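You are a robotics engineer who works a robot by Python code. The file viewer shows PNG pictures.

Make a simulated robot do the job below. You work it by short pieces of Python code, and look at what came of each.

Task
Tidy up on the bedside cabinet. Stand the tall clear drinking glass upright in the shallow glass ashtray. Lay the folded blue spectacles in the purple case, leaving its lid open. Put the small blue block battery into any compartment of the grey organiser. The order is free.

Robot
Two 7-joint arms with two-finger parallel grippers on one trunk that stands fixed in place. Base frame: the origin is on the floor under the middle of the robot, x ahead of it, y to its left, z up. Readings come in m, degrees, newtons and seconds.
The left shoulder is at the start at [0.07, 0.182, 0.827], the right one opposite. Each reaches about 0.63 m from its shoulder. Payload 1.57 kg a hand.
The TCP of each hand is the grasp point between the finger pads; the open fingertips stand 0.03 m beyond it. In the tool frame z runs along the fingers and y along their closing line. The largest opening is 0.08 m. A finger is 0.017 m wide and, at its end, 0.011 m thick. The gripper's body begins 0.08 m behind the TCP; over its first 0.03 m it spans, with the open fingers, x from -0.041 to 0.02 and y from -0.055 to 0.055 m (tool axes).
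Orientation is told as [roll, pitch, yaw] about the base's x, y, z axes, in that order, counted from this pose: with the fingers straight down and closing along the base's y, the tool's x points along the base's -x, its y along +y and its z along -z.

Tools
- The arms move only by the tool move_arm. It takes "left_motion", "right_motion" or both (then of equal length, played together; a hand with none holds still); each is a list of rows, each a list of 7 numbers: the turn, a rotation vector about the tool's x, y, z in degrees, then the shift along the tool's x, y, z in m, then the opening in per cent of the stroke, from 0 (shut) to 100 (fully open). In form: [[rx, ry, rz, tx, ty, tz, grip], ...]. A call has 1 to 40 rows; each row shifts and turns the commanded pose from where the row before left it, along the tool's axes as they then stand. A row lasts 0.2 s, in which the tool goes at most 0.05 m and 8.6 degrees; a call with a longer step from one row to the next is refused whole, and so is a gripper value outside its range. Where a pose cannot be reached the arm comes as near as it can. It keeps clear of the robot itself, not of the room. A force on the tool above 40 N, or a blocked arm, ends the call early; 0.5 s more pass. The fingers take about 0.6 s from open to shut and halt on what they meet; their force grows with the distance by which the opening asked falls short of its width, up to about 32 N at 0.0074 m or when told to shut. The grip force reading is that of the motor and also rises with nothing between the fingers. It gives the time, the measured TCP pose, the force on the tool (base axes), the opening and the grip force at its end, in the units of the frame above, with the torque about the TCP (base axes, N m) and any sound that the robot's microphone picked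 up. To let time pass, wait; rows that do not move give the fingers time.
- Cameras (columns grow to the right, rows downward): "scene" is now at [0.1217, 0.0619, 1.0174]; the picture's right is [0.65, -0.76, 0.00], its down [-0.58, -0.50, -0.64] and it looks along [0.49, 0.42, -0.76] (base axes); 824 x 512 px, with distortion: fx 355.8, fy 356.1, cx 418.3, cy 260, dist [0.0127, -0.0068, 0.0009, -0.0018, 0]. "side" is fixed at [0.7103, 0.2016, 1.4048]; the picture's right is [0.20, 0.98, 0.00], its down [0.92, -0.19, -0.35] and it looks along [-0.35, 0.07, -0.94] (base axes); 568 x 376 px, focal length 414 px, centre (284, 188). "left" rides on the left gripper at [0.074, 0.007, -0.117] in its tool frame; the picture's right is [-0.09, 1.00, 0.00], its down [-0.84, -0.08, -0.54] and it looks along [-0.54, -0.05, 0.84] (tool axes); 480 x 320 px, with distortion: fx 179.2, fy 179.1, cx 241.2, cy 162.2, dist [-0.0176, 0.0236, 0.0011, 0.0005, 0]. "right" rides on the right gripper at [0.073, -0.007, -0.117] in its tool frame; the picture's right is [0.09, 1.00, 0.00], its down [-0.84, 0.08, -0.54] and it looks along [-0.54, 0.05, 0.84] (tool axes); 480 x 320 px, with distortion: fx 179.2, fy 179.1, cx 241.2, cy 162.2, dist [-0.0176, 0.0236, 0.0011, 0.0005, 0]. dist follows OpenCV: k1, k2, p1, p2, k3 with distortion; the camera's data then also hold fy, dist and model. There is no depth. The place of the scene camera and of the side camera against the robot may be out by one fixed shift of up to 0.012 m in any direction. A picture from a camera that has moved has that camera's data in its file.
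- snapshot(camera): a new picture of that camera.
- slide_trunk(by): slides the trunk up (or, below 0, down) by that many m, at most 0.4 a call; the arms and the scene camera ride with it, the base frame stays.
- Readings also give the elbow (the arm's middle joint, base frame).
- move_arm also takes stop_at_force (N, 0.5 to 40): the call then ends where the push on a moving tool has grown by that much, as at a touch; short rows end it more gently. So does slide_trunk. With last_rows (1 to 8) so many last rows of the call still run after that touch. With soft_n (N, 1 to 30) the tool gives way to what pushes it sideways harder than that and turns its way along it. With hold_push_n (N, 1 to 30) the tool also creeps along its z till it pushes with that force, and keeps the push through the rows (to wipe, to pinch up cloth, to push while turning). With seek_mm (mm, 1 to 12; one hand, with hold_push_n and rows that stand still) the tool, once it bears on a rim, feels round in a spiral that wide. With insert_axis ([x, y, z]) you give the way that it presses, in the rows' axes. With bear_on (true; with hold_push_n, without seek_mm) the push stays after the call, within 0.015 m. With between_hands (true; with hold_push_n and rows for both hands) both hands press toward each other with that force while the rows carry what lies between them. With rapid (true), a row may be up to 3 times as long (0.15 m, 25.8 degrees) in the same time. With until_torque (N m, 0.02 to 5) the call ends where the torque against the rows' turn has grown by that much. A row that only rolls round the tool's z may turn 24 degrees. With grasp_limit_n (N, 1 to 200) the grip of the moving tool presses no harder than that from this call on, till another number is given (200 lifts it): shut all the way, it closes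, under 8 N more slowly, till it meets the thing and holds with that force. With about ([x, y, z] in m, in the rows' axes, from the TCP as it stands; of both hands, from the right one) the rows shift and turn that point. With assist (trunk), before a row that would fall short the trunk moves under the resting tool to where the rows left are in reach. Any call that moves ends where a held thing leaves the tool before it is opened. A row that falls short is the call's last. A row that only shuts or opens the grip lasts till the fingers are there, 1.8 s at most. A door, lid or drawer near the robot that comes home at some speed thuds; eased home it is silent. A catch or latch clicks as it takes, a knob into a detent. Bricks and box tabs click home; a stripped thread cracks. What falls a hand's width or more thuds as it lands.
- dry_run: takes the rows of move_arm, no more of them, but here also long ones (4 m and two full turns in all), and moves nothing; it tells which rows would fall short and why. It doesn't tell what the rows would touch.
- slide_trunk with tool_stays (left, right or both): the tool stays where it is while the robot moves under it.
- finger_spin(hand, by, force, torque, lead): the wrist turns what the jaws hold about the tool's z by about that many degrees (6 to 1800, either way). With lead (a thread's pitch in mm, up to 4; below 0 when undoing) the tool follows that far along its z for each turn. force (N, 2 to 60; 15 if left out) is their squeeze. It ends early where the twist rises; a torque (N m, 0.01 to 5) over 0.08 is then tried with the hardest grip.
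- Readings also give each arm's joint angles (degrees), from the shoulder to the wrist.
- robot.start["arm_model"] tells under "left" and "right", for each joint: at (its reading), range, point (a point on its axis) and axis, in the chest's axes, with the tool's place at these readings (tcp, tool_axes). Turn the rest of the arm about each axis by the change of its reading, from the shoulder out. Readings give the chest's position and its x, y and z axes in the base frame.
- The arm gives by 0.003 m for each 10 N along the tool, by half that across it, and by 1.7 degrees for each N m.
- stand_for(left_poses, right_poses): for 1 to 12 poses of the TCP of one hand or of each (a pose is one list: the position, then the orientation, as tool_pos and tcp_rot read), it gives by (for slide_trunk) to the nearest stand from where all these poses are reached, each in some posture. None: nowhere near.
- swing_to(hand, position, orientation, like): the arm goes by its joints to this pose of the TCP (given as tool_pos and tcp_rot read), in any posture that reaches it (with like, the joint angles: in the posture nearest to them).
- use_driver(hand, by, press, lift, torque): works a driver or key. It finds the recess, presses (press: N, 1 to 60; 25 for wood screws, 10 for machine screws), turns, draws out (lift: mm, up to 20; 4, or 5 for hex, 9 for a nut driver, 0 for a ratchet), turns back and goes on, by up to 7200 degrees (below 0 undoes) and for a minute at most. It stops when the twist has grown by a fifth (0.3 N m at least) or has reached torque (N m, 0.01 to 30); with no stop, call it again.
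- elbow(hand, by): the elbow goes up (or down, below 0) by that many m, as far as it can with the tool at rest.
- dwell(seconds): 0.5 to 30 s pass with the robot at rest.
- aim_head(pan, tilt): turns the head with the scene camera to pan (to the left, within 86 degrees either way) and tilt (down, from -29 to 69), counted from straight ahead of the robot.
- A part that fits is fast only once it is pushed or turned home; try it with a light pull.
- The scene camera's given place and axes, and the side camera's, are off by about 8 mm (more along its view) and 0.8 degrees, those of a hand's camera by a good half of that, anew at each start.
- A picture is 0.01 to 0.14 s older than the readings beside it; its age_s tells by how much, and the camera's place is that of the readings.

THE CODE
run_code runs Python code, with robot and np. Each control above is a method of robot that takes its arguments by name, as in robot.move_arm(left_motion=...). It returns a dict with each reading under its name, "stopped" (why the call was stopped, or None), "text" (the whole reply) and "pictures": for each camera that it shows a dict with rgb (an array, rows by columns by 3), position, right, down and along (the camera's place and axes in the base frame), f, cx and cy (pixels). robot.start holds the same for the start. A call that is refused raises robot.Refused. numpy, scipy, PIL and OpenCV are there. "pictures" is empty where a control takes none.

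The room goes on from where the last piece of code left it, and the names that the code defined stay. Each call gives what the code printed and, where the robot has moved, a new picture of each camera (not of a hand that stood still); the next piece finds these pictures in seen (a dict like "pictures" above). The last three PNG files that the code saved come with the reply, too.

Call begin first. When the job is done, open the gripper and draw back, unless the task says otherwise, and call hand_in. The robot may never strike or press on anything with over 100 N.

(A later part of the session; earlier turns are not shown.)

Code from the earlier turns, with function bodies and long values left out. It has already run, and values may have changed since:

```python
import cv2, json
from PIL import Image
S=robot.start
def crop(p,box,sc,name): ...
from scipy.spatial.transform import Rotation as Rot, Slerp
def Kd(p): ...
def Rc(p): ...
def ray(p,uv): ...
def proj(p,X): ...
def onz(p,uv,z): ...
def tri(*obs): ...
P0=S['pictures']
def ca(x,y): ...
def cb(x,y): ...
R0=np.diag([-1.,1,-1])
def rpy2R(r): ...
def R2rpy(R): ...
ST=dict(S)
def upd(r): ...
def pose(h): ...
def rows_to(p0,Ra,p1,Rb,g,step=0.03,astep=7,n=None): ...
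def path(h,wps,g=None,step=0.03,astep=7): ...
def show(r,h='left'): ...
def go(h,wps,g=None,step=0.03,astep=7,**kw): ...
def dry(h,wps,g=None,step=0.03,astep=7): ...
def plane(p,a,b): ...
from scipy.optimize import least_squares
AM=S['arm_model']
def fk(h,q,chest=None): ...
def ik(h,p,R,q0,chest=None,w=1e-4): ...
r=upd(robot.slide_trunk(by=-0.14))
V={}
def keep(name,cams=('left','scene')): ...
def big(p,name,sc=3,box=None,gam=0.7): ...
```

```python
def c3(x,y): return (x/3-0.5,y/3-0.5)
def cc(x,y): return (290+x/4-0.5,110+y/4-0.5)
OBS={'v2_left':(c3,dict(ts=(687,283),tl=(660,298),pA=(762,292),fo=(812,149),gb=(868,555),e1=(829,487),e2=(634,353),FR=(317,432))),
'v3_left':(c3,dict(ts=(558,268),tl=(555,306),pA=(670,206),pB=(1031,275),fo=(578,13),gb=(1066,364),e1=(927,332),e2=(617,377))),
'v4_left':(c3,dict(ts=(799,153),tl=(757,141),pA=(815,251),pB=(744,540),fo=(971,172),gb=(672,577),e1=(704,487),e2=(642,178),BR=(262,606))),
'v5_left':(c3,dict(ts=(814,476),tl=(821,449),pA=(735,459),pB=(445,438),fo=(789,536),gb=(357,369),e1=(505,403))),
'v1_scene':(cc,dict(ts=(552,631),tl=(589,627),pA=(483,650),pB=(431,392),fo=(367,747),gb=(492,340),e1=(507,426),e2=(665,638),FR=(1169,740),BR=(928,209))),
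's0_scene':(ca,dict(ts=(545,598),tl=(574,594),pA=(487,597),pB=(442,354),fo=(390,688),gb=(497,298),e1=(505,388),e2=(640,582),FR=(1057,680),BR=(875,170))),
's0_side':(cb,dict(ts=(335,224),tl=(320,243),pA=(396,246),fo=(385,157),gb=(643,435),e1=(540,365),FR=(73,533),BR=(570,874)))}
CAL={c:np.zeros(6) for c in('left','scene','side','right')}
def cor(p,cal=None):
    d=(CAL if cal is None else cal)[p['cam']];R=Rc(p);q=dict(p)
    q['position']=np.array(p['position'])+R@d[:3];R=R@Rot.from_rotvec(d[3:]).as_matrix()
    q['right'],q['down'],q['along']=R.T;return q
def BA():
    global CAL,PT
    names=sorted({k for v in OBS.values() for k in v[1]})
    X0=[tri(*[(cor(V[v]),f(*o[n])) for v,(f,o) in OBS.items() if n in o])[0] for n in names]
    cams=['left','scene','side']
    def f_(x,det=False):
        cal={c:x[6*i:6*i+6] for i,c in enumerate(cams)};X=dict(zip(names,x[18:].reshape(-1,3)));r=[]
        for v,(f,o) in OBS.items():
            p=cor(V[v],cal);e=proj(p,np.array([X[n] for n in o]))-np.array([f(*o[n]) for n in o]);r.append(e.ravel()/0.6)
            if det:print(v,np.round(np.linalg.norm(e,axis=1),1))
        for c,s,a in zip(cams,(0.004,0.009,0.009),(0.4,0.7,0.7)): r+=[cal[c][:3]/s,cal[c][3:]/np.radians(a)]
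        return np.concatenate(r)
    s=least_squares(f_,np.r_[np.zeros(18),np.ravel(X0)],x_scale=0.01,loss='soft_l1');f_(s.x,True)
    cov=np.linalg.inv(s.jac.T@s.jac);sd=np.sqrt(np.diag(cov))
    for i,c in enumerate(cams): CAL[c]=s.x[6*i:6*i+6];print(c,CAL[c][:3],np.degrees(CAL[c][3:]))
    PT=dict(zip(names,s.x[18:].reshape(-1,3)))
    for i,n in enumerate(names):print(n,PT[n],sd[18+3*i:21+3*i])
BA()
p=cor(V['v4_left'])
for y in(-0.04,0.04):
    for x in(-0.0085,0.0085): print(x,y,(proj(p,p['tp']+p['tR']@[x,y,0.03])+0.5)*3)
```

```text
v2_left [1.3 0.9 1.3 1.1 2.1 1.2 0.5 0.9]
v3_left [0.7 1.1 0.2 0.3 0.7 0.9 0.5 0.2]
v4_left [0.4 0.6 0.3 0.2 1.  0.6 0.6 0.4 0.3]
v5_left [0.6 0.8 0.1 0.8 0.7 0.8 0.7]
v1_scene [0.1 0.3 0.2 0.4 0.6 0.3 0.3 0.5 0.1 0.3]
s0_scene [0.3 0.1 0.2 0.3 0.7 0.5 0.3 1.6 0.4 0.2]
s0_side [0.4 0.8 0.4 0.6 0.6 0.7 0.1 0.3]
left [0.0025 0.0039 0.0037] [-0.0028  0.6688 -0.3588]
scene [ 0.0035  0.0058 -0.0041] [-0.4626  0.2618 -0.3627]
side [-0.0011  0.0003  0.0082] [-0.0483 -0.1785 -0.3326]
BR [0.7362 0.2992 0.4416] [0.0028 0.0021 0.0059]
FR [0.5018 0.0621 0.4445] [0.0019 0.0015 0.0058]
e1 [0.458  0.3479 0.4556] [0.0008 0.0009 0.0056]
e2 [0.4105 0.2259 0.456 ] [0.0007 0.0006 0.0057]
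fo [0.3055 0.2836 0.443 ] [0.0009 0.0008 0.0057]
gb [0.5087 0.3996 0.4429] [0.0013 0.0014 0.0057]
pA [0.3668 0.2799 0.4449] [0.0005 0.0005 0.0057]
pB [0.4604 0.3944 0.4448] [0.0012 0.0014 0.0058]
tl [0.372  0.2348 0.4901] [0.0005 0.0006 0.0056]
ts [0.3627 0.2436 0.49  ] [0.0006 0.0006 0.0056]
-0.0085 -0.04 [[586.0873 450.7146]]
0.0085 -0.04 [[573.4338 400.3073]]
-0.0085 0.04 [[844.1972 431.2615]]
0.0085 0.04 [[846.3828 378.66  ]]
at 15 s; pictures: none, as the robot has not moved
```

```python
def fitcirc(obs,x0,fixz=None):
    def f(x):
        r=[]
        for v,(g,pts) in obs.items():
            p=cor(V[v]);th=np.linspace(0,2*np.pi,1440)
            c=proj(p,np.c_[x[0]+x[3]*np.cos(th),x[1]+x[3]*np.sin(th),np.full(1440,x[2] if fixz is None else fixz)])
            t=np.gradient(c,axis=0);t/=np.linalg.norm(t,axis=1)[:,None]
            for q in pts:
                d=np.array(g(*q))-c;i=np.argmin((d**2).sum(1));r.append(d[i,0]*t[i,1]-d[i,1]*t[i,0])
        return np.array(r)
    s=least_squares(f,x0,x_scale=0.01,diff_step=1e-4);print(s.x,'rms',np.sqrt(np.mean(s.fun**2)));return s.x
GL=fitcirc({'v3_left':(c3,[(1143,580),(1160,612),(1200,624),(1280,624),(1360,600),(1430,563),(1160,530),(1200,480),(1270,430),(1350,398),(1420,389)]),
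'v5_left':(c3,[(0,392),(60,397),(140,428),(210,472),(255,520),(271,565),(255,597),(200,614),(130,611),(60,590),(0,558)]),
'v1_scene':(cc,[(400,108),(440,70),(495,62),(550,75),(582,110),(560,150),(495,166),(430,150)]),
's0_scene':(ca,[(413,140),(495,85),(574,135),(495,190)]),'s0_side':(cb,[(603,380),(678,309),(752,385),(700,447)])},[0.509,0.4,0.558,0.036])
GB=fitcirc({'v3_left':(c3,[(1000,385),(1020,333),(1080,301)]),'v5_left':(c3,[(422,380),(395,332),(335,309)]),'v4_left':(c3,[(675,537),(635,552),(718,558)]),
'v1_scene':(cc,[(495,380),(440,360),(548,358)]),'s0_side':(cb,[(594,430),(640,479),(608,465)])},[0.509,0.4,0.443,0.025],0.444)
AS=fitcirc({'v1_scene':(cc,[(660,245),(775,165),(888,235),(775,300)]),'s0_scene':(ca,[(640,215),(738,143),(836,208),(738,282)]),'s0_side':(cb,[(482,665),(578,565),(676,665),(580,764)])},[0.63,0.328,0.47,0.05])
def overlay(v,curves,name,sc=3,box=None,gam=0.7):
    p=cor(V[v]) if isinstance(v,str) else v
    a=(255*(p['rgb']/255.)**gam).astype(np.uint8)
    if box is None: box=(0,0,a.shape[1],a.shape[0])
    a=np.ascontiguousarray(a[box[1]:box[3],box[0]:box[2]]);a=cv2.resize(a,None,fx=sc,fy=sc,interpolation=cv2.INTER_CUBIC)
    cols=[(255,0,0),(0,255,0),(255,255,0),(0,255,255),(255,0,255),(255,128,0)]
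    for i,c in enumerate(curves):
        u=(proj(p,np.array(c,float))+0.5-np.array(box[:2]))*sc
        for q in u:
            if np.all(np.abs(q)<1e4): cv2.circle(a,(int(q[0]),int(q[1])),2 if len(u)>3 else 4,cols[i%6],-1)
    Image.fromarray(a).save(name)
def circ(x,n=36):
    th=np.linspace(0,2*np.pi,n,endpoint=False);return np.c_[x[0]+x[3]*np.cos(th),x[1]+x[3]*np.sin(th),np.full(n,x[2])]
def tool(head,tilt,top=True,roll=0):
    # fingers lean from straight down by tilt toward heading; top: camera on the far/upper side
    return Rot.from_euler('z',head,degrees=True).as_matrix()@Rot.from_euler('y',-tilt,degrees=True).as_matrix()@Rot.from_euler('z',(180 if top else 0)+roll,degrees=True).as_matrix()@R0
go('left',[([0.42,0.27,0.62],[0,0,70]),([0.40,0.28,0.63],[0,0,0])],astep=8)
go('left',[([0.40,0.30,0.64],[0,0,-70]),([0.42,0.33,0.65],tool(40,10))],astep=8)
go('left',[([0.47,0.40,0.64],tool(40,35))]);keep('v6')
big(V['v6_left'],'a.png')
```

```text
[0.5071 0.397  0.5632 0.038 ] rms 0.8831404435267202
[0.5075 0.3987 0.443  0.0282] rms 0.4338048097951741
[0.6305 0.3284 0.4702 0.0539] rms 0.8397658776864003
t 19.2 stopped None | pos [0.3989, 0.2828, 0.6293] rot [-0.3, -0.1, -0.2] F [0.2, -0.5, 1.0] T [0.01, -0.01, 0.02] w 0.08 gf 0.2 
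   q [-47.6, 136.2, 57.2, 66.5, 117.4, -100.5, 16.3] elb [0.2077, 0.3196, 0.7935] chest [0.0006, 0.0004, 0.6857]
   > left joints allow a turn about the tool's z of: [190.0, -160.0]
t 23.2 stopped None | pos [0.4213, 0.3296, 0.6508] rot [0.1, 10.0, -140.0] F [0.6, -0.6, -0.4] T [0.0, -0.02, -0.03] w 0.08 gf 0.0 
   q [-47.6, 134.3, 61.7, 61.4, 105.3, -100.4, -130.0] elb [0.1994, 0.324, 0.7903] chest [0.0006, 0.0005, 0.6855]
   > left joints allow a turn about the tool's z of: [40.0, -310.0]
t 24.5 stopped None | pos [0.4688, 0.3995, 0.6404] rot [-0.3, 34.6, -140.3] F [0.2, -0.4, 0.0] T [0.0, 0.04, -0.02] w 0.08 gf 0.1 
   q [-46.0, 124.8, 55.2, 75.3, 83.6, -78.5, -125.2] elb [0.1791, 0.3503, 0.7734] chest [0.0006, 0.0005, 0.6855]
   > left joints allow a turn about the tool's z of: [40.0, -300.0]
at 24 s; pictures: scene, left, side, a.png
```

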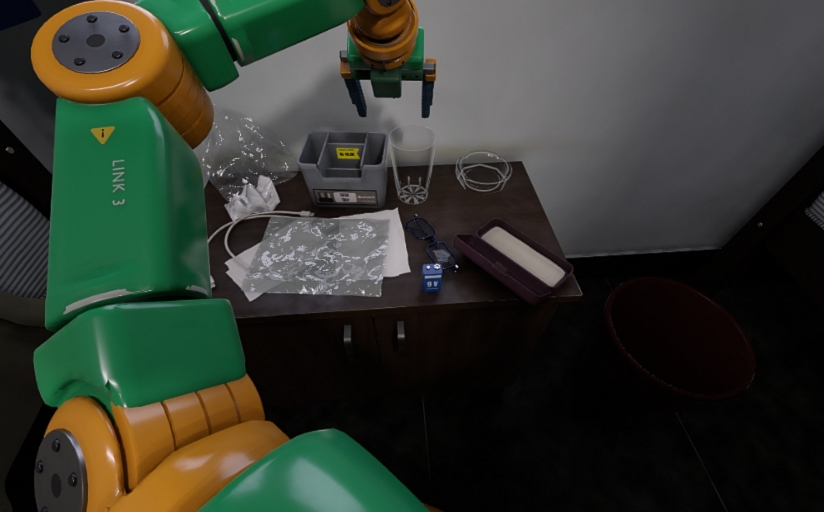

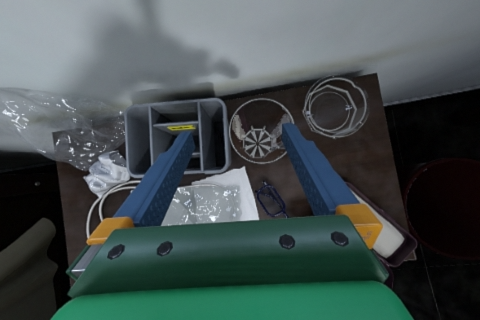

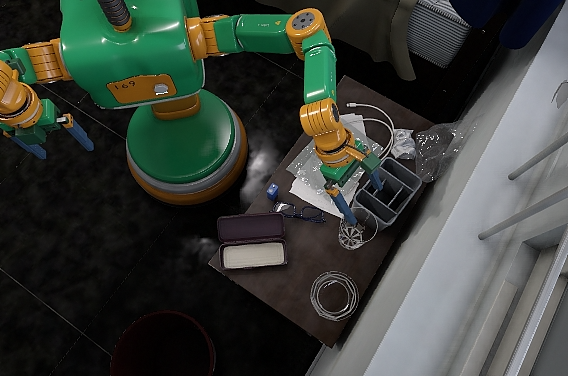

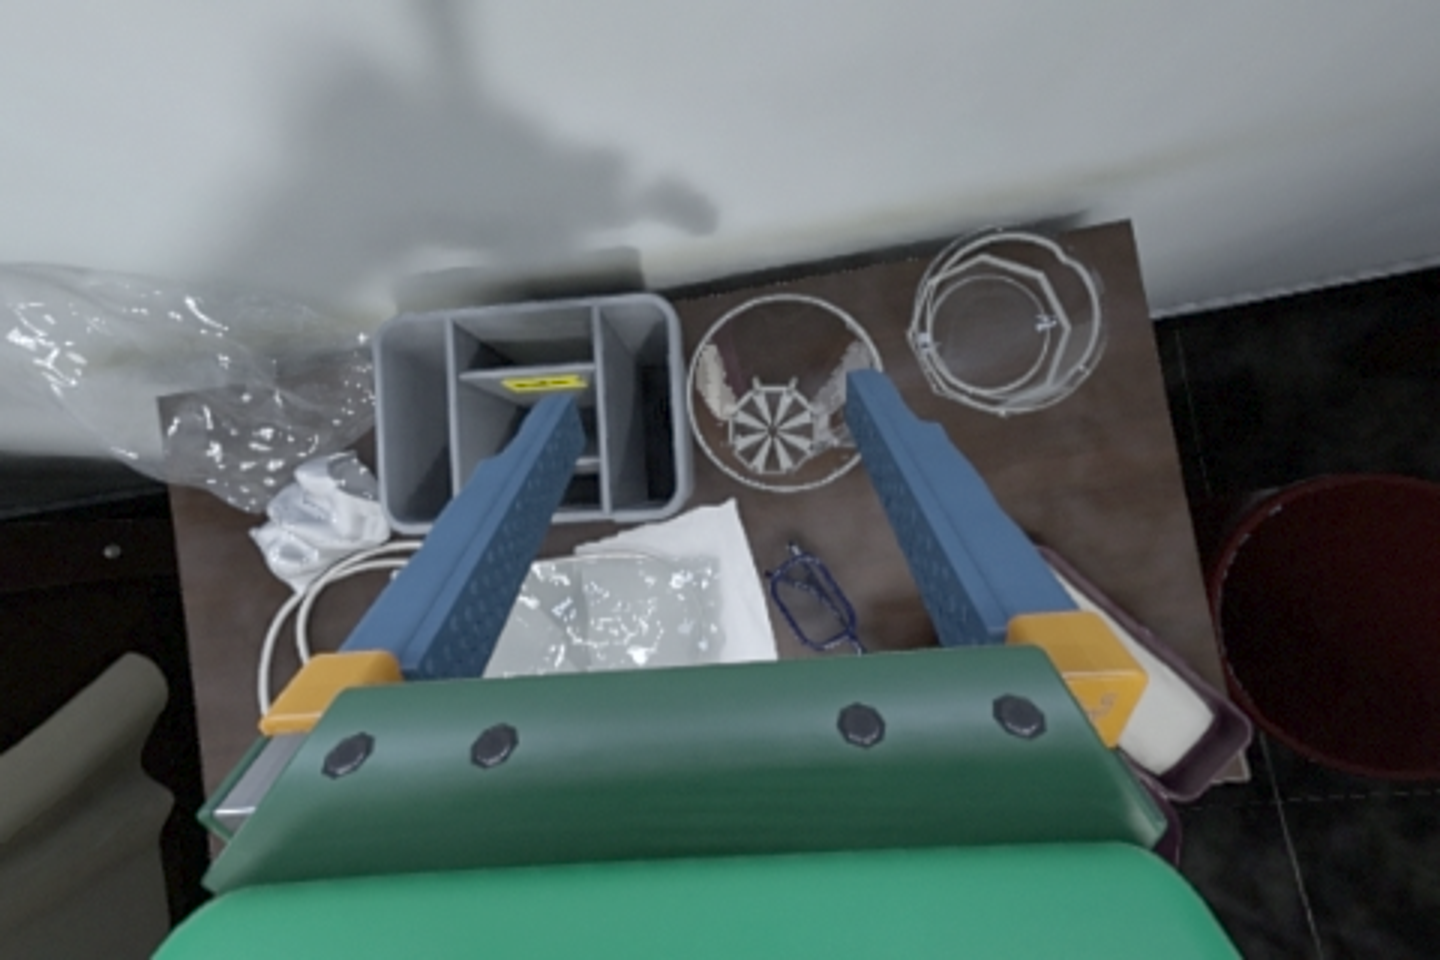

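```python
go('left',[([0.485,0.43,0.62],tool(45,50))]);keep('v7')
go('left',[([0.53,0.35,0.63],tool(30,55)),([0.59,0.31,0.58],tool(20,60))]);keep('v8')
big(V['v7_left'],'a.png');big(V['v8_left'],'b.png')
```

```text
t 25.7 stopped None | pos [0.4863, 0.4299, 0.619] rot [0.3, 50.3, -135.0] F [-0.9, 0.5, 0.5] T [-0.02, 0.04, 0.01] w 0.08 gf 0.1 
   q [-48.5, 120.2, 48.4, 87.1, 61.3, -68.5, -104.4] elb [0.172, 0.3614, 0.7571] chest [0.0006, 0.0006, 0.6855]
   > left joints allow a turn about the tool's z of: [70.0, -280.0]
t 27.7 stopped None | pos [0.5908, 0.309, 0.5798] rot [0.1, 59.9, -159.4] F [-0.4, -0.1, -0.3] T [0.01, 0.02, 0.04] w 0.08 gf 0.1 
   q [-66.0, 138.7, 49.0, 78.2, 47.5, -43.6, -93.2] elb [0.2363, 0.3163, 0.7428] chest [0.0008, 0.0003, 0.686]
   > left joints allow a turn about the tool's z of: [90.0, -260.0]
at 28 s; pictures: scene, left, side, a.png, b.png
```

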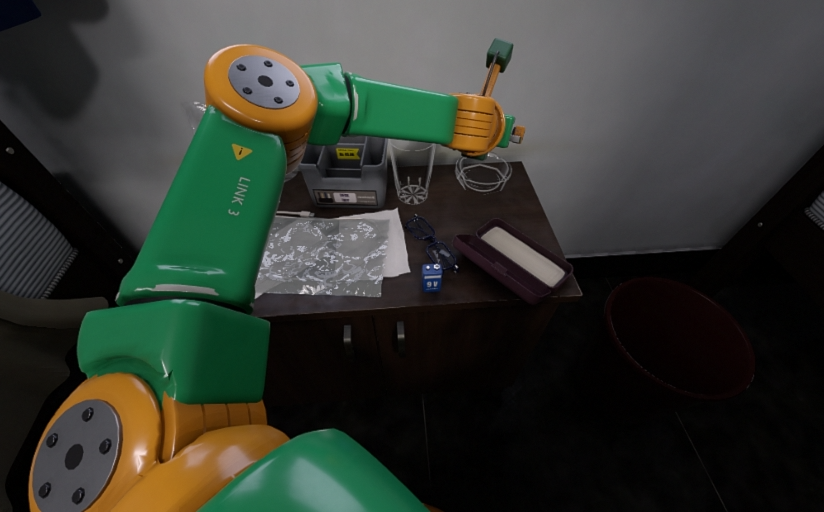

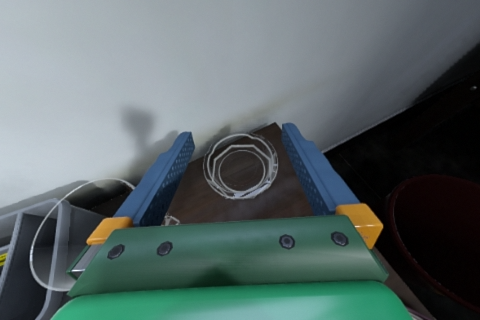

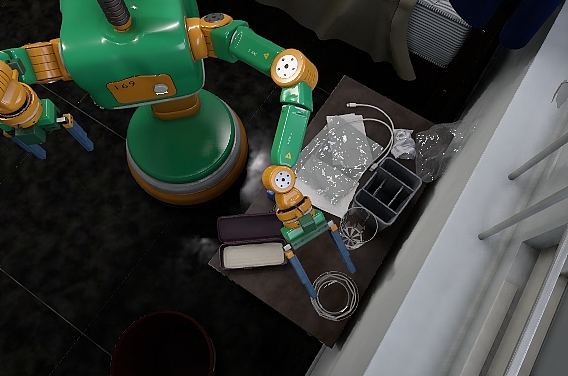

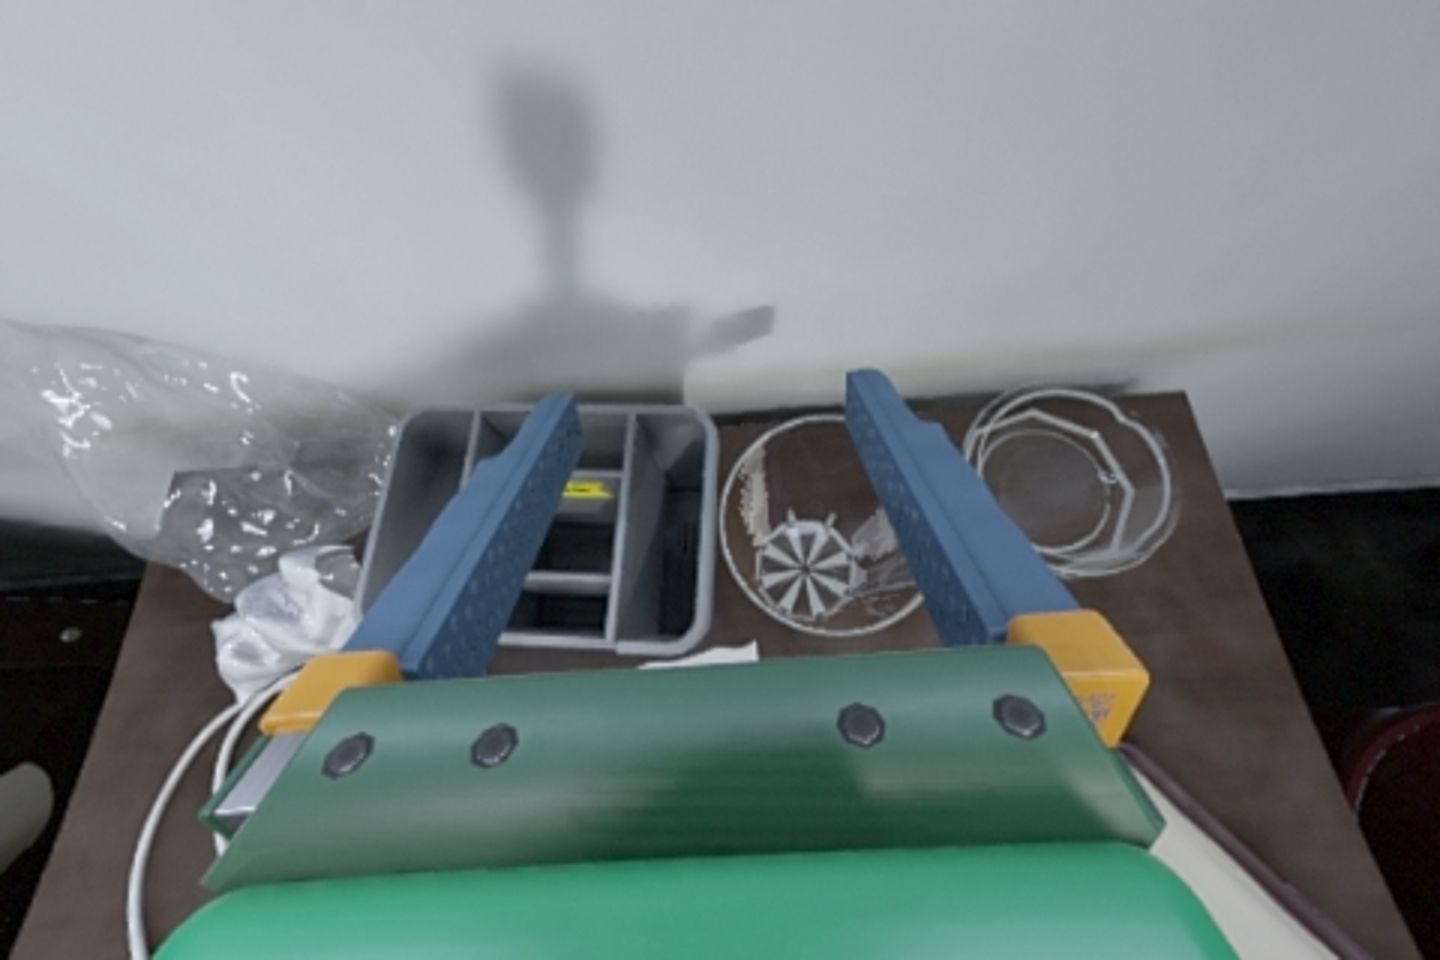

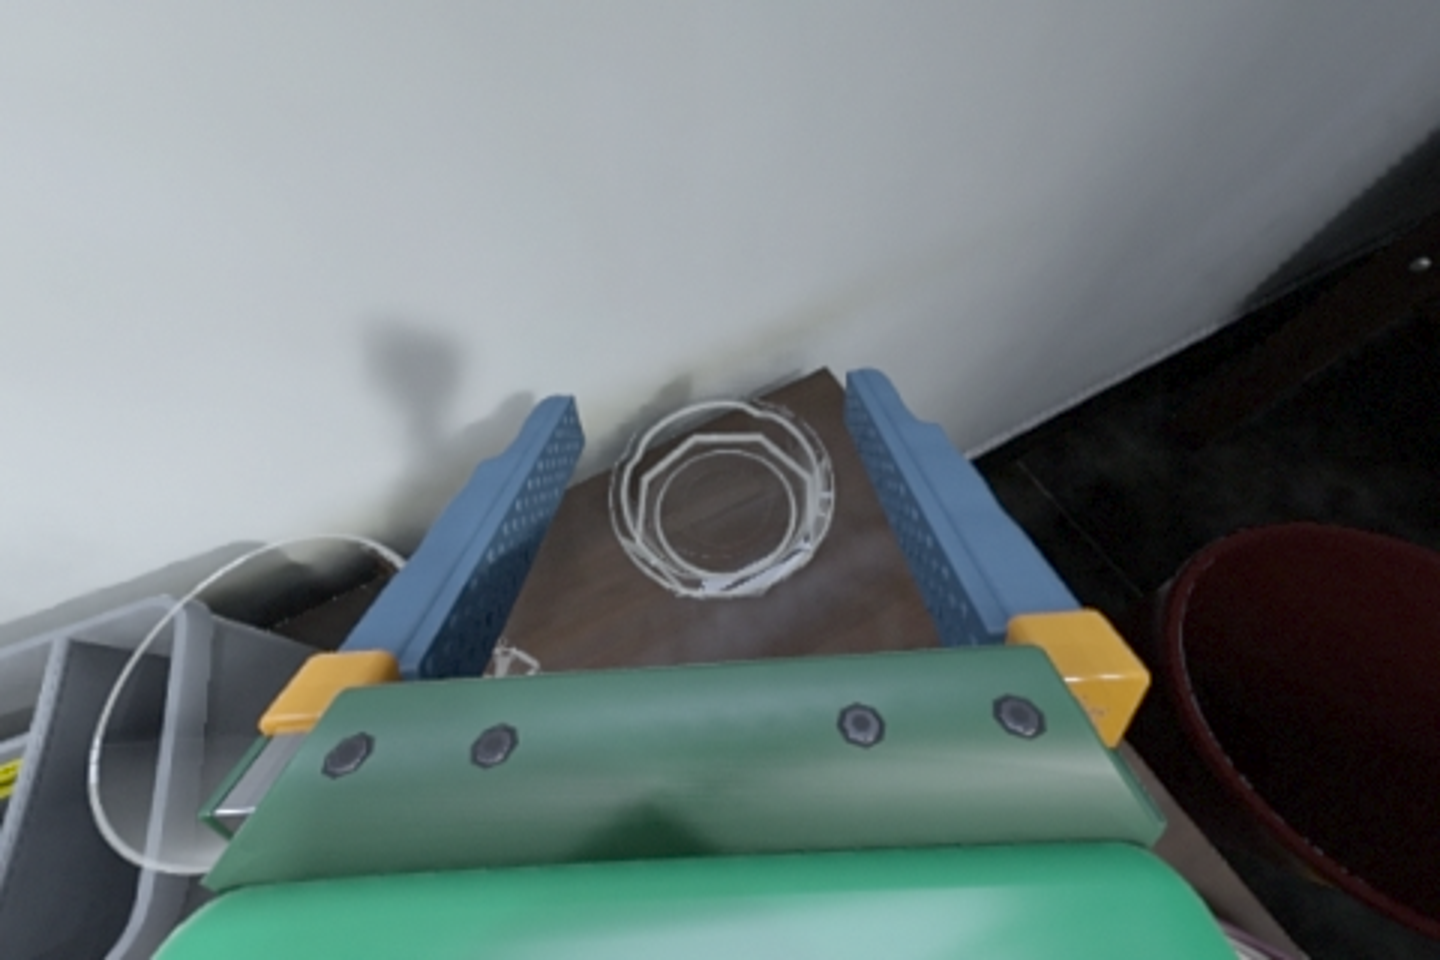

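```python
OBS['v6_left']=(c3,dict(gb=(772,430),pB=(734,499),e1=(794,548),BR=(1130,219),FR=(1250,780),BL=(157,397),dvB=(595,307),dvF=(607,513)))
OBS['v7_left']=(c3,dict(gb=(804,571),pB=(756,642),BR=(1185,391),BL=(175,472),dvB=(632,413),dvF=(611,643)))
OBS['v8_left']=(c3,dict(BR=(826,367),dvB=(62,638)))
OBS['v1_scene'][1].update(dvB=(312,92),dvF=(287,226))
OBS['s0_scene'][1].update(dvB=(340,102),dvF=(322,234))
BA()
GLobs={'v3_left':(c3,[(1143,580),(1160,612),(1200,624),(1280,624),(1360,600),(1430,563),(1160,530),(1200,480),(1270,430),(1350,398),(1420,389)]),
'v5_left':(c3,[(0,392),(60,397),(140,428),(210,472),(255,520),(271,565),(255,597),(200,614),(130,611),(60,590),(0,558)]),
'v6_left':(c3,[(689,395),(715,328),(785,297),(850,321),(880,365),(840,470),(785,490),(715,457)]),
'v7_left':(c3,[(722,520),(750,448),(830,417),(745,592),(840,634),(910,607)]),
'v8_left':(c3,[(92,780),(130,665),(220,573),(330,537),(395,557),(115,845),(190,872)]),
'v1_scene':(cc,[(400,108),(440,70),(495,62),(550,75),(582,110),(560,150),(495,166),(430,150)]),
's0_scene':(ca,[(413,140),(495,85),(574,135),(495,190)]),'s0_side':(cb,[(603,380),(678,309),(752,385),(700,447)])}
GL=fitcirc(GLobs,[0.509,0.4,0.558,0.036])
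AS=fitcirc({'v8_left':(c3,[(610,500),(835,490),(725,598),(790,410)]),'v6_left':(c3,[(908,335),(1108,335),(1010,415),(1000,227)]),'v7_left':(c3,[(1181,495),(1050,383),(1085,575)]),'v1_scene':(cc,[(660,245),(775,165),(888,235)]),'s0_scene':(ca,[(640,215),(738,143),(836,208)]),'s0_side':(cb,[(482,665),(676,665),(580,764)])},[0.63,0.328,0.47,0.05])
AI=fitcirc({'v8_left':(c3,[(657,510),(725,451),(795,512),(725,573)]),'v6_left':(c3,[(930,335),(990,277),(1050,335),(995,390)]),'v7_left':(c3,[(980,480),(1035,431),(1110,500),(1055,552)]),'s0_side':(cb,[(511,665),(638,665),(575,731),(575,603)])},[0.63,0.328,0.45,0.035])
zo=PT['dvB'][2]
for v,pp in {'v7_left':[(719,450),(715,540),(711,620),(703,450),(698,600),(636,420),(616,635),(660,415),(650,640)],'v6_left':[(683,330),(693,480),(668,330),(677,480)]}.items():
    for q in pp:
        X=onz(cor(V[v]),c3(*q),zo);d=X[:2]-GL[:2];print(v,q,X,'left',round(d@[-.7071,.7071],4),'fwd',round(d@[.7071,.7071],4))
overlay('v6_left',[circ(GL),circ(AS),circ(AI)],'a.png',6,(190,60,390,190))
overlay('v1_scene',[circ(GL),circ(AS),circ(AI)],'b.png',8,(370,115,530,215))
```

```text
v2_left [1.5 1.1 1.5 1.4 2.4 1.6 0.6 0.7]
v3_left [0.9 1.4 0.1 0.2 0.5 0.5 0.4 0.3]
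v4_left [0.3 0.5 0.4 0.4 1.2 0.6 0.6 0.2 0.8]
v5_left [0.5 0.8 0.1 0.9 0.3 1.2 0.9]
v1_scene [0.1 0.3 0.3 0.5 0.5 0.3 0.3 0.5 0.2 0.2 0.4 0.1]
s0_scene [0.3 0.2 0.2 0.2 0.7 0.6 0.3 1.7 0.5 0.3 0.4 0.2]
s0_side [0.3 0.8 0.3 0.5 0.7 0.7 0.1 0.5]
v6_left [0.5 0.2 0.5 0.4 0.3 0.3 0.2 0.7]
v7_left [0.8 0.2 0.7 0.2 0.4 0.4]
v8_left [0.2 0.3]
left [ 0.0027  0.0055 -0.0009] [-0.3621  0.5169  0.0679]
scene [ 0.0006  0.0026 -0.0082] [-0.3845  0.5499 -0.1048]
side [-0.0015 -0.0005  0.0016] [ 0.0027 -0.1331 -0.0793]
BL [0.3048 0.7246 0.4598] [0.0106 0.0217 0.0197]
BR [0.7373 0.2976 0.4476] [0.002  0.0007 0.0021]
FR [0.5015 0.0615 0.4494] [0.0011 0.0012 0.0021]
dvB [0.4969 0.4928 0.544 ] [0.0007 0.001  0.0011]
dvF [0.4244 0.4339 0.5411] [0.0007 0.001  0.0018]
e1 [0.4588 0.3479 0.461 ] [0.0006 0.0007 0.0018]
e2 [0.4102 0.226  0.4619] [0.0006 0.0005 0.0021]
fo [0.3059 0.2844 0.4486] [0.0007 0.0005 0.0019]
gb [0.5096 0.3991 0.4489] [0.0008 0.0008 0.0018]
pA [0.367  0.2803 0.4508] [0.0005 0.0004 0.0018]
pB [0.4615 0.3941 0.4505] [0.0006 0.0008 0.002 ]
tl [0.3719 0.2351 0.4957] [0.0005 0.0005 0.0017]
ts [0.3625 0.244  0.4956] [0.0005 0.0004 0.0017]
[0.5086 0.3981 0.5679 0.0387] rms 1.0422142684963382
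[0.6318 0.3273 0.4762 0.0538] rms 0.6633775530208809
[0.6318 0.3265 0.452  0.035 ] rms 0.33510921138386934
v7_left (719, 450) [0.5087 0.4533 0.544 ] left 0.0389 fwd 0.0391
v7_left (715, 540) [0.4795 0.4294 0.544 ] left 0.0427 fwd 0.0015
v7_left (711, 620) [0.4557 0.4102 0.544 ] left 0.046 fwd -0.0289
v7_left (703, 450) [0.5045 0.4584 0.544 ] left 0.0456 fwd 0.0397
v7_left (698, 600) [0.4579 0.4189 0.544 ] left 0.0505 fwd -0.0211
v7_left (636, 420) [0.4962 0.4894 0.544 ] left 0.0734 fwd 0.0558
v7_left (616, 635) [0.4279 0.4336 0.544 ] left 0.0822 fwd -0.032
v7_left (660, 415) [0.5045 0.4831 0.544 ] left 0.0631 fwd 0.0572
v7_left (650, 640) [0.4351 0.4226 0.544 ] left 0.0693 fwd -0.0346
v6_left (683, 330) [0.5111 0.4538 0.544 ] left 0.0376 fwd 0.0412
v6_left (693, 480) [0.4594 0.4114 0.544 ] left 0.0442 fwd -0.0254
v6_left (668, 330) [0.5073 0.4593 0.544 ] left 0.0442 fwd 0.0424
v6_left (677, 480) [0.4553 0.4171 0.544 ] left 0.0511 fwd -0.0242
at 28 s; pictures: a.png, b.png
```

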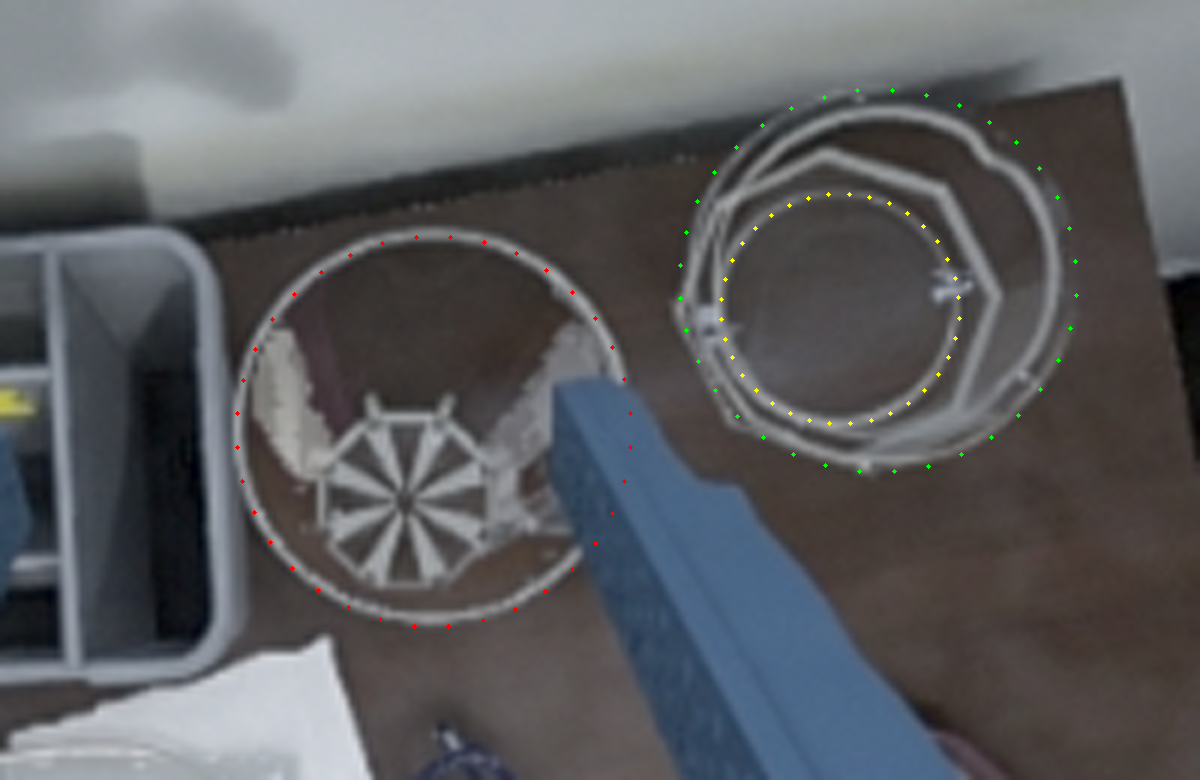

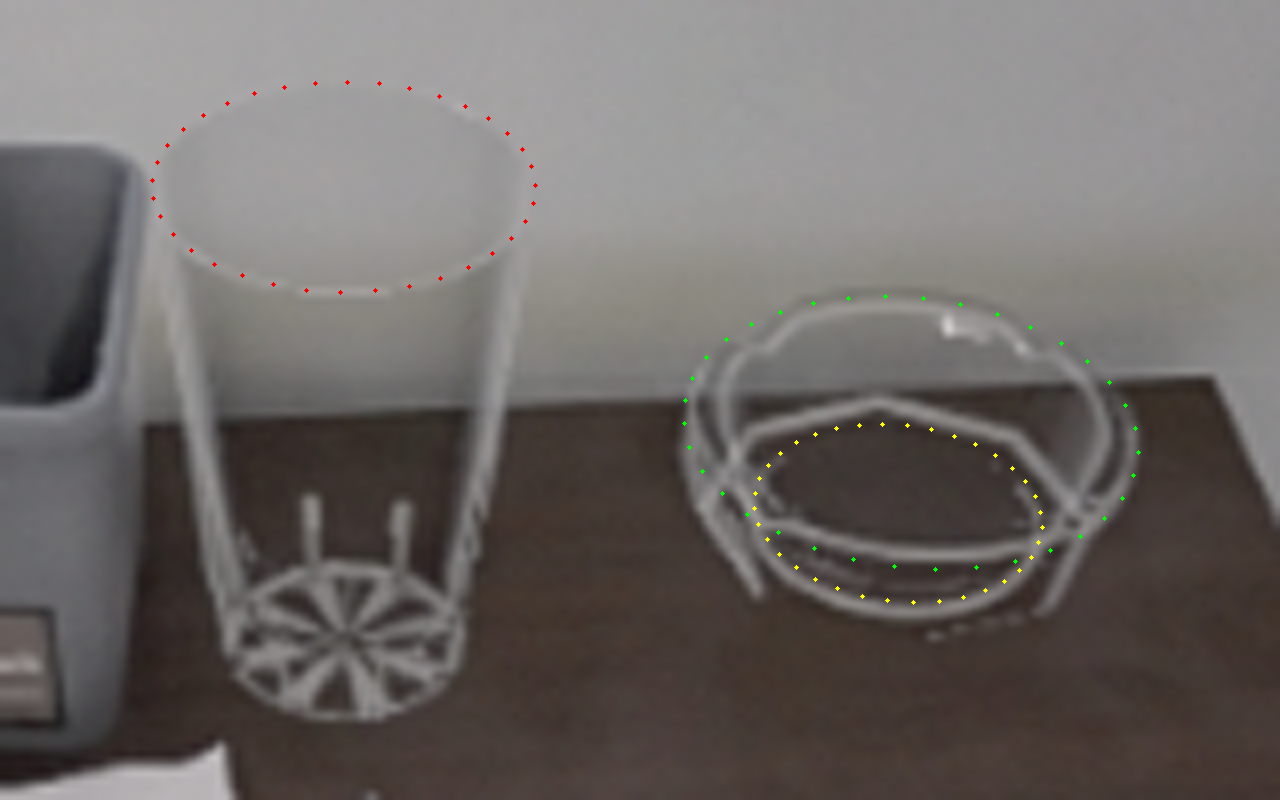

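```python
ZT=0.449
Rp=Rot.from_euler('x',5,degrees=True).as_matrix()@tool(0,26)
mid=np.array([0.509,0.3985-0.0357,0.554])   # middle of the pinched patch
tcpP=mid+Rp[:,2]*(0.0155-0.03)
print(tcpP,R2rpy(Rp))
pre=tcpP-Rp[:,2]*0.05
go('left',[([0.54,0.32,0.64],tool(15,50))])
r=upd(robot.slide_trunk(by=0.05,tool_stays='left'));show(r)
dry('left',[(pre,Rp),(tcpP,Rp),(tcpP+[0,0,0.006],Rp),(tcpP+[0.018,-0.046,0.006],Rp)],g=35)
```

```text
[0.5026 0.3617 0.567 ] [ -5.5597  25.8937 177.5659]
t 28.8 stopped None | pos [0.5395, 0.321, 0.6405] rot [0.2, 50.0, -165.2] F [-1.1, 0.2, 0.4] T [-0.02, 0.03, -0.07] w 0.08 gf 0.1 
   q [-46.7, 128.5, 47.6, 85.2, 77.8, -49.9, -126.8] elb [0.1888, 0.3416, 0.7773] chest [0.0007, 0.0004, 0.686]
   > left joints allow a turn about the tool's z of: [40.0, -300.0]
t 30.2 stopped None | pos [0.54, 0.3205, 0.6401] rot [0.1, 50.0, -165.2] F [0.9, -0.1, 0.4] T [0.01, 0.03, 0.0] w 0.08 gf 0.0 
   q [-53.3, 126.6, 46.6, 89.2, 67.5, -45.4, -117.4] elb [0.193, 0.3505, 0.8062] chest [0.002, -0.0, 0.7336]
every row is in reach
at 30 s; pictures: scene, right, left, side
```

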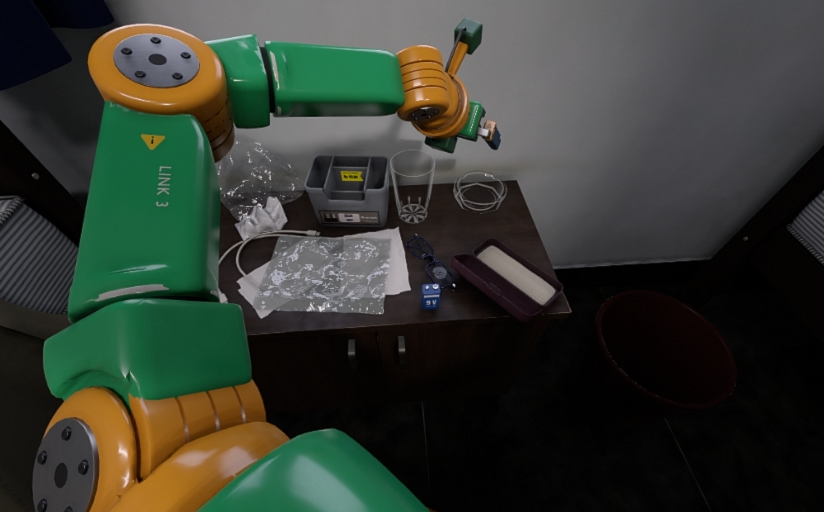

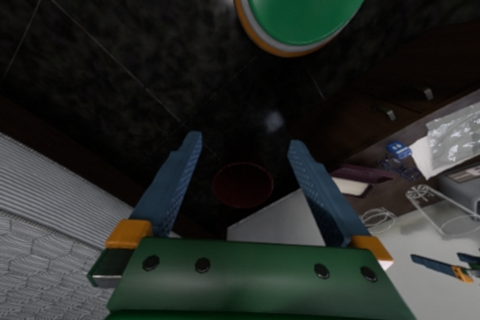

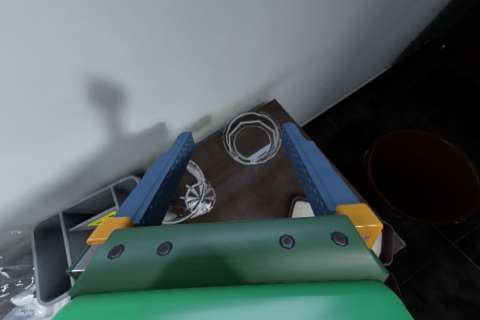

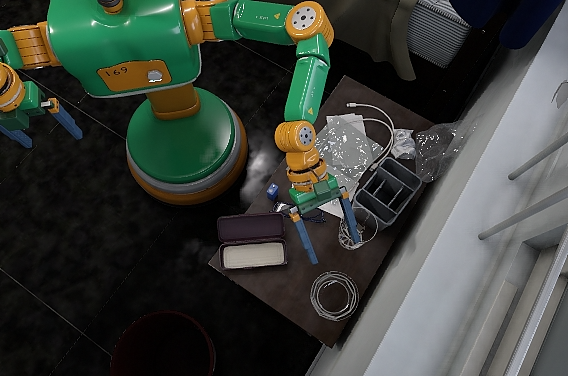

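```python
go('left',[(pre,Rp)],g=35,step=0.02,astep=5);keep('v9')
print(pre)
def fingers(p,R,w):
    out=[]
    for s in(-1,1):
        for z in np.linspace(-0.03,0.03,7):
            for x in(-0.0085,0.0085): out.append(p+R@[x,s*w/2,z])
    return np.array(out)
p,R=pose('left')
overlay('v9_left',[circ(GL),fingers(p,R,ST['left_grip_width'])],'a.png',5,(120,70,360,250))
overlay('v9_scene',[circ(GL),fingers(p,R,ST['left_grip_width'])],'b.png',6,(340,80,520,240))
```

```text
t 31.9 stopped None | pos [0.4793, 0.3573, 0.6123] rot [-5.6, 26.0, 177.4] F [-0.1, -0.4, -0.2] T [0.02, -0.03, -0.02] w 0.0283 gf 0.2 
   q [-52.1, 123.2, 47.7, 75.0, 101.2, -61.8, -168.3] elb [0.1816, 0.3565, 0.8034] chest [0.002, 0.0001, 0.7336]
   > left joints allow a turn about the tool's z of: [0.0, -360.0]
[0.4807 0.3577 0.6118]
at 32 s; pictures: scene, left, side, a.png, b.png
```

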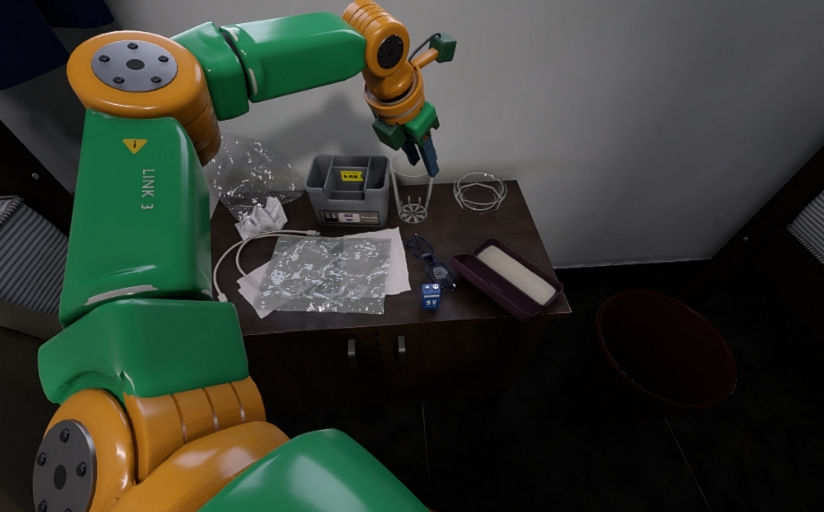

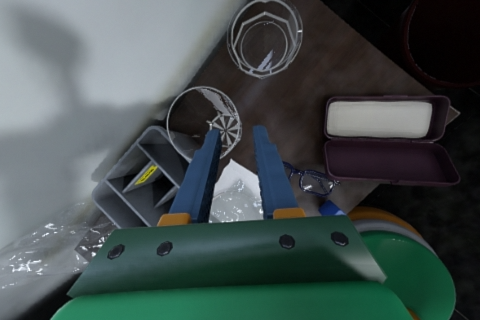

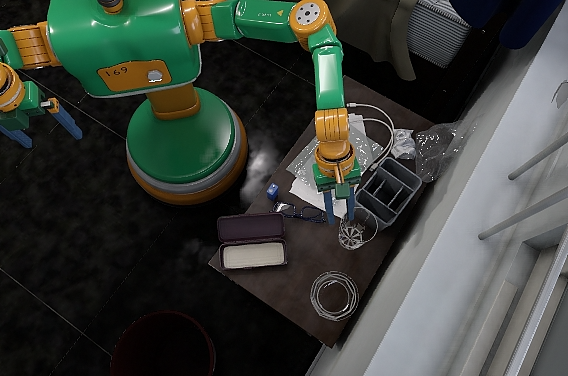

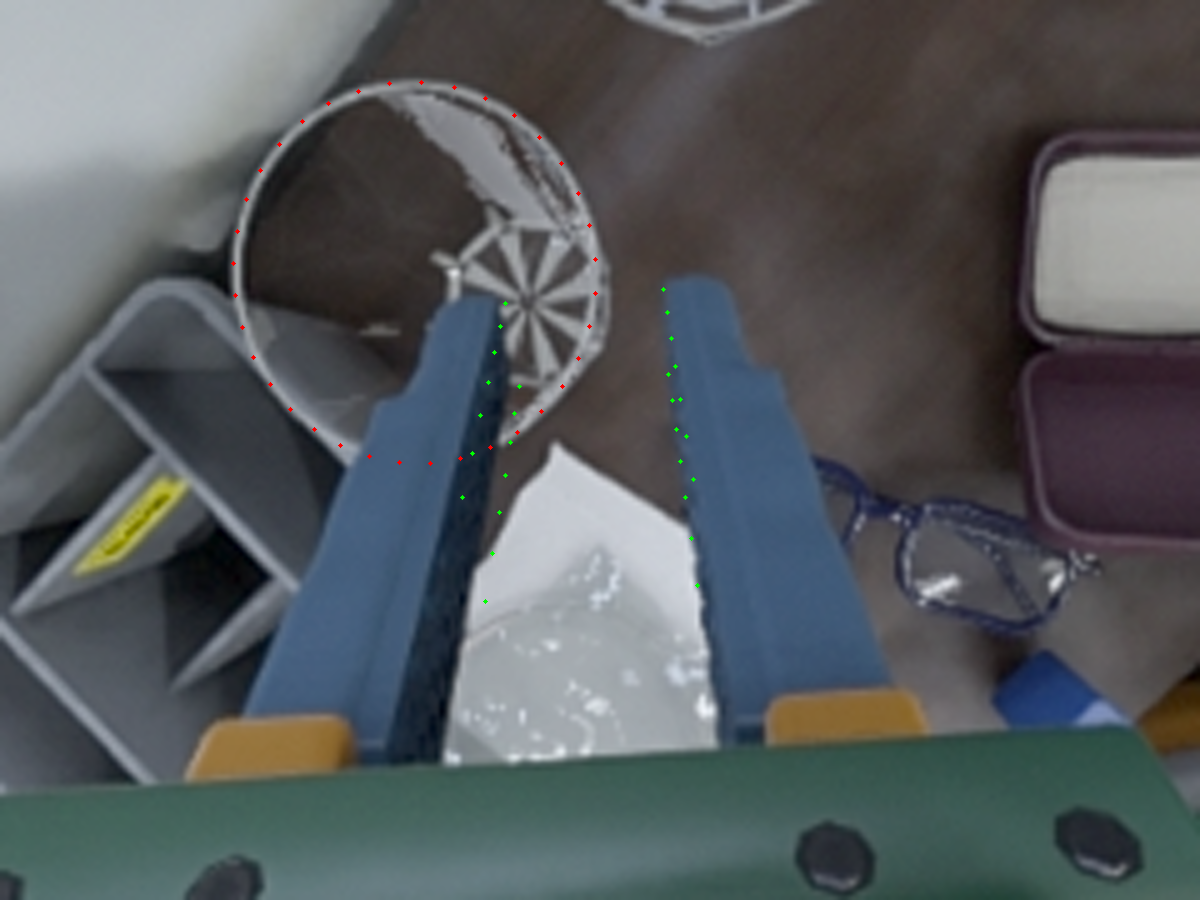

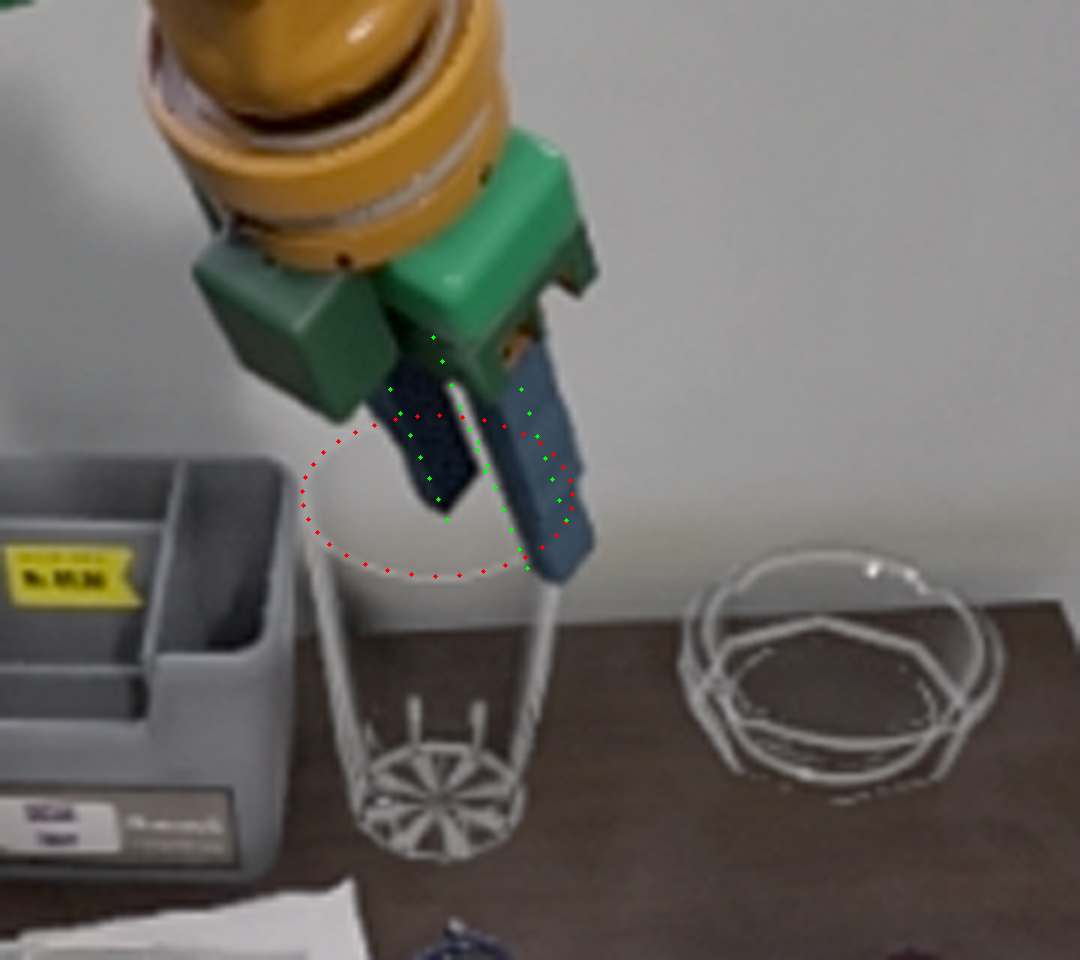

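```python
go('left',[(tcpP+[0.001,0,0],Rp)],g=30,step=0.006,stop_at_force=3);keep('v10')
p,R=pose('left');print(tcpP)
overlay('v10_left',[circ(GL),fingers(p,R,ST['left_grip_width'])],'a.png',5,(120,70,360,250))
```

```text
t 35.0 stopped None | pos [0.5069, 0.3635, 0.5666] rot [-5.5, 25.8, 178.1] F [0.5, -0.5, 0.9] T [0.0, 0.04, 0.01] w 0.0242 gf 0.1 
   q [-63.5, 129.3, 46.2, 64.0, 107.0, -52.5, -172.9] elb [0.2148, 0.3418, 0.7922] chest [0.0011, 0.0003, 0.7375]
   > left joints allow a turn about the tool's z of: [0.0, -360.0]
[0.5026 0.3617 0.567 ]
at 35 s; pictures: scene, left, side, a.png
```

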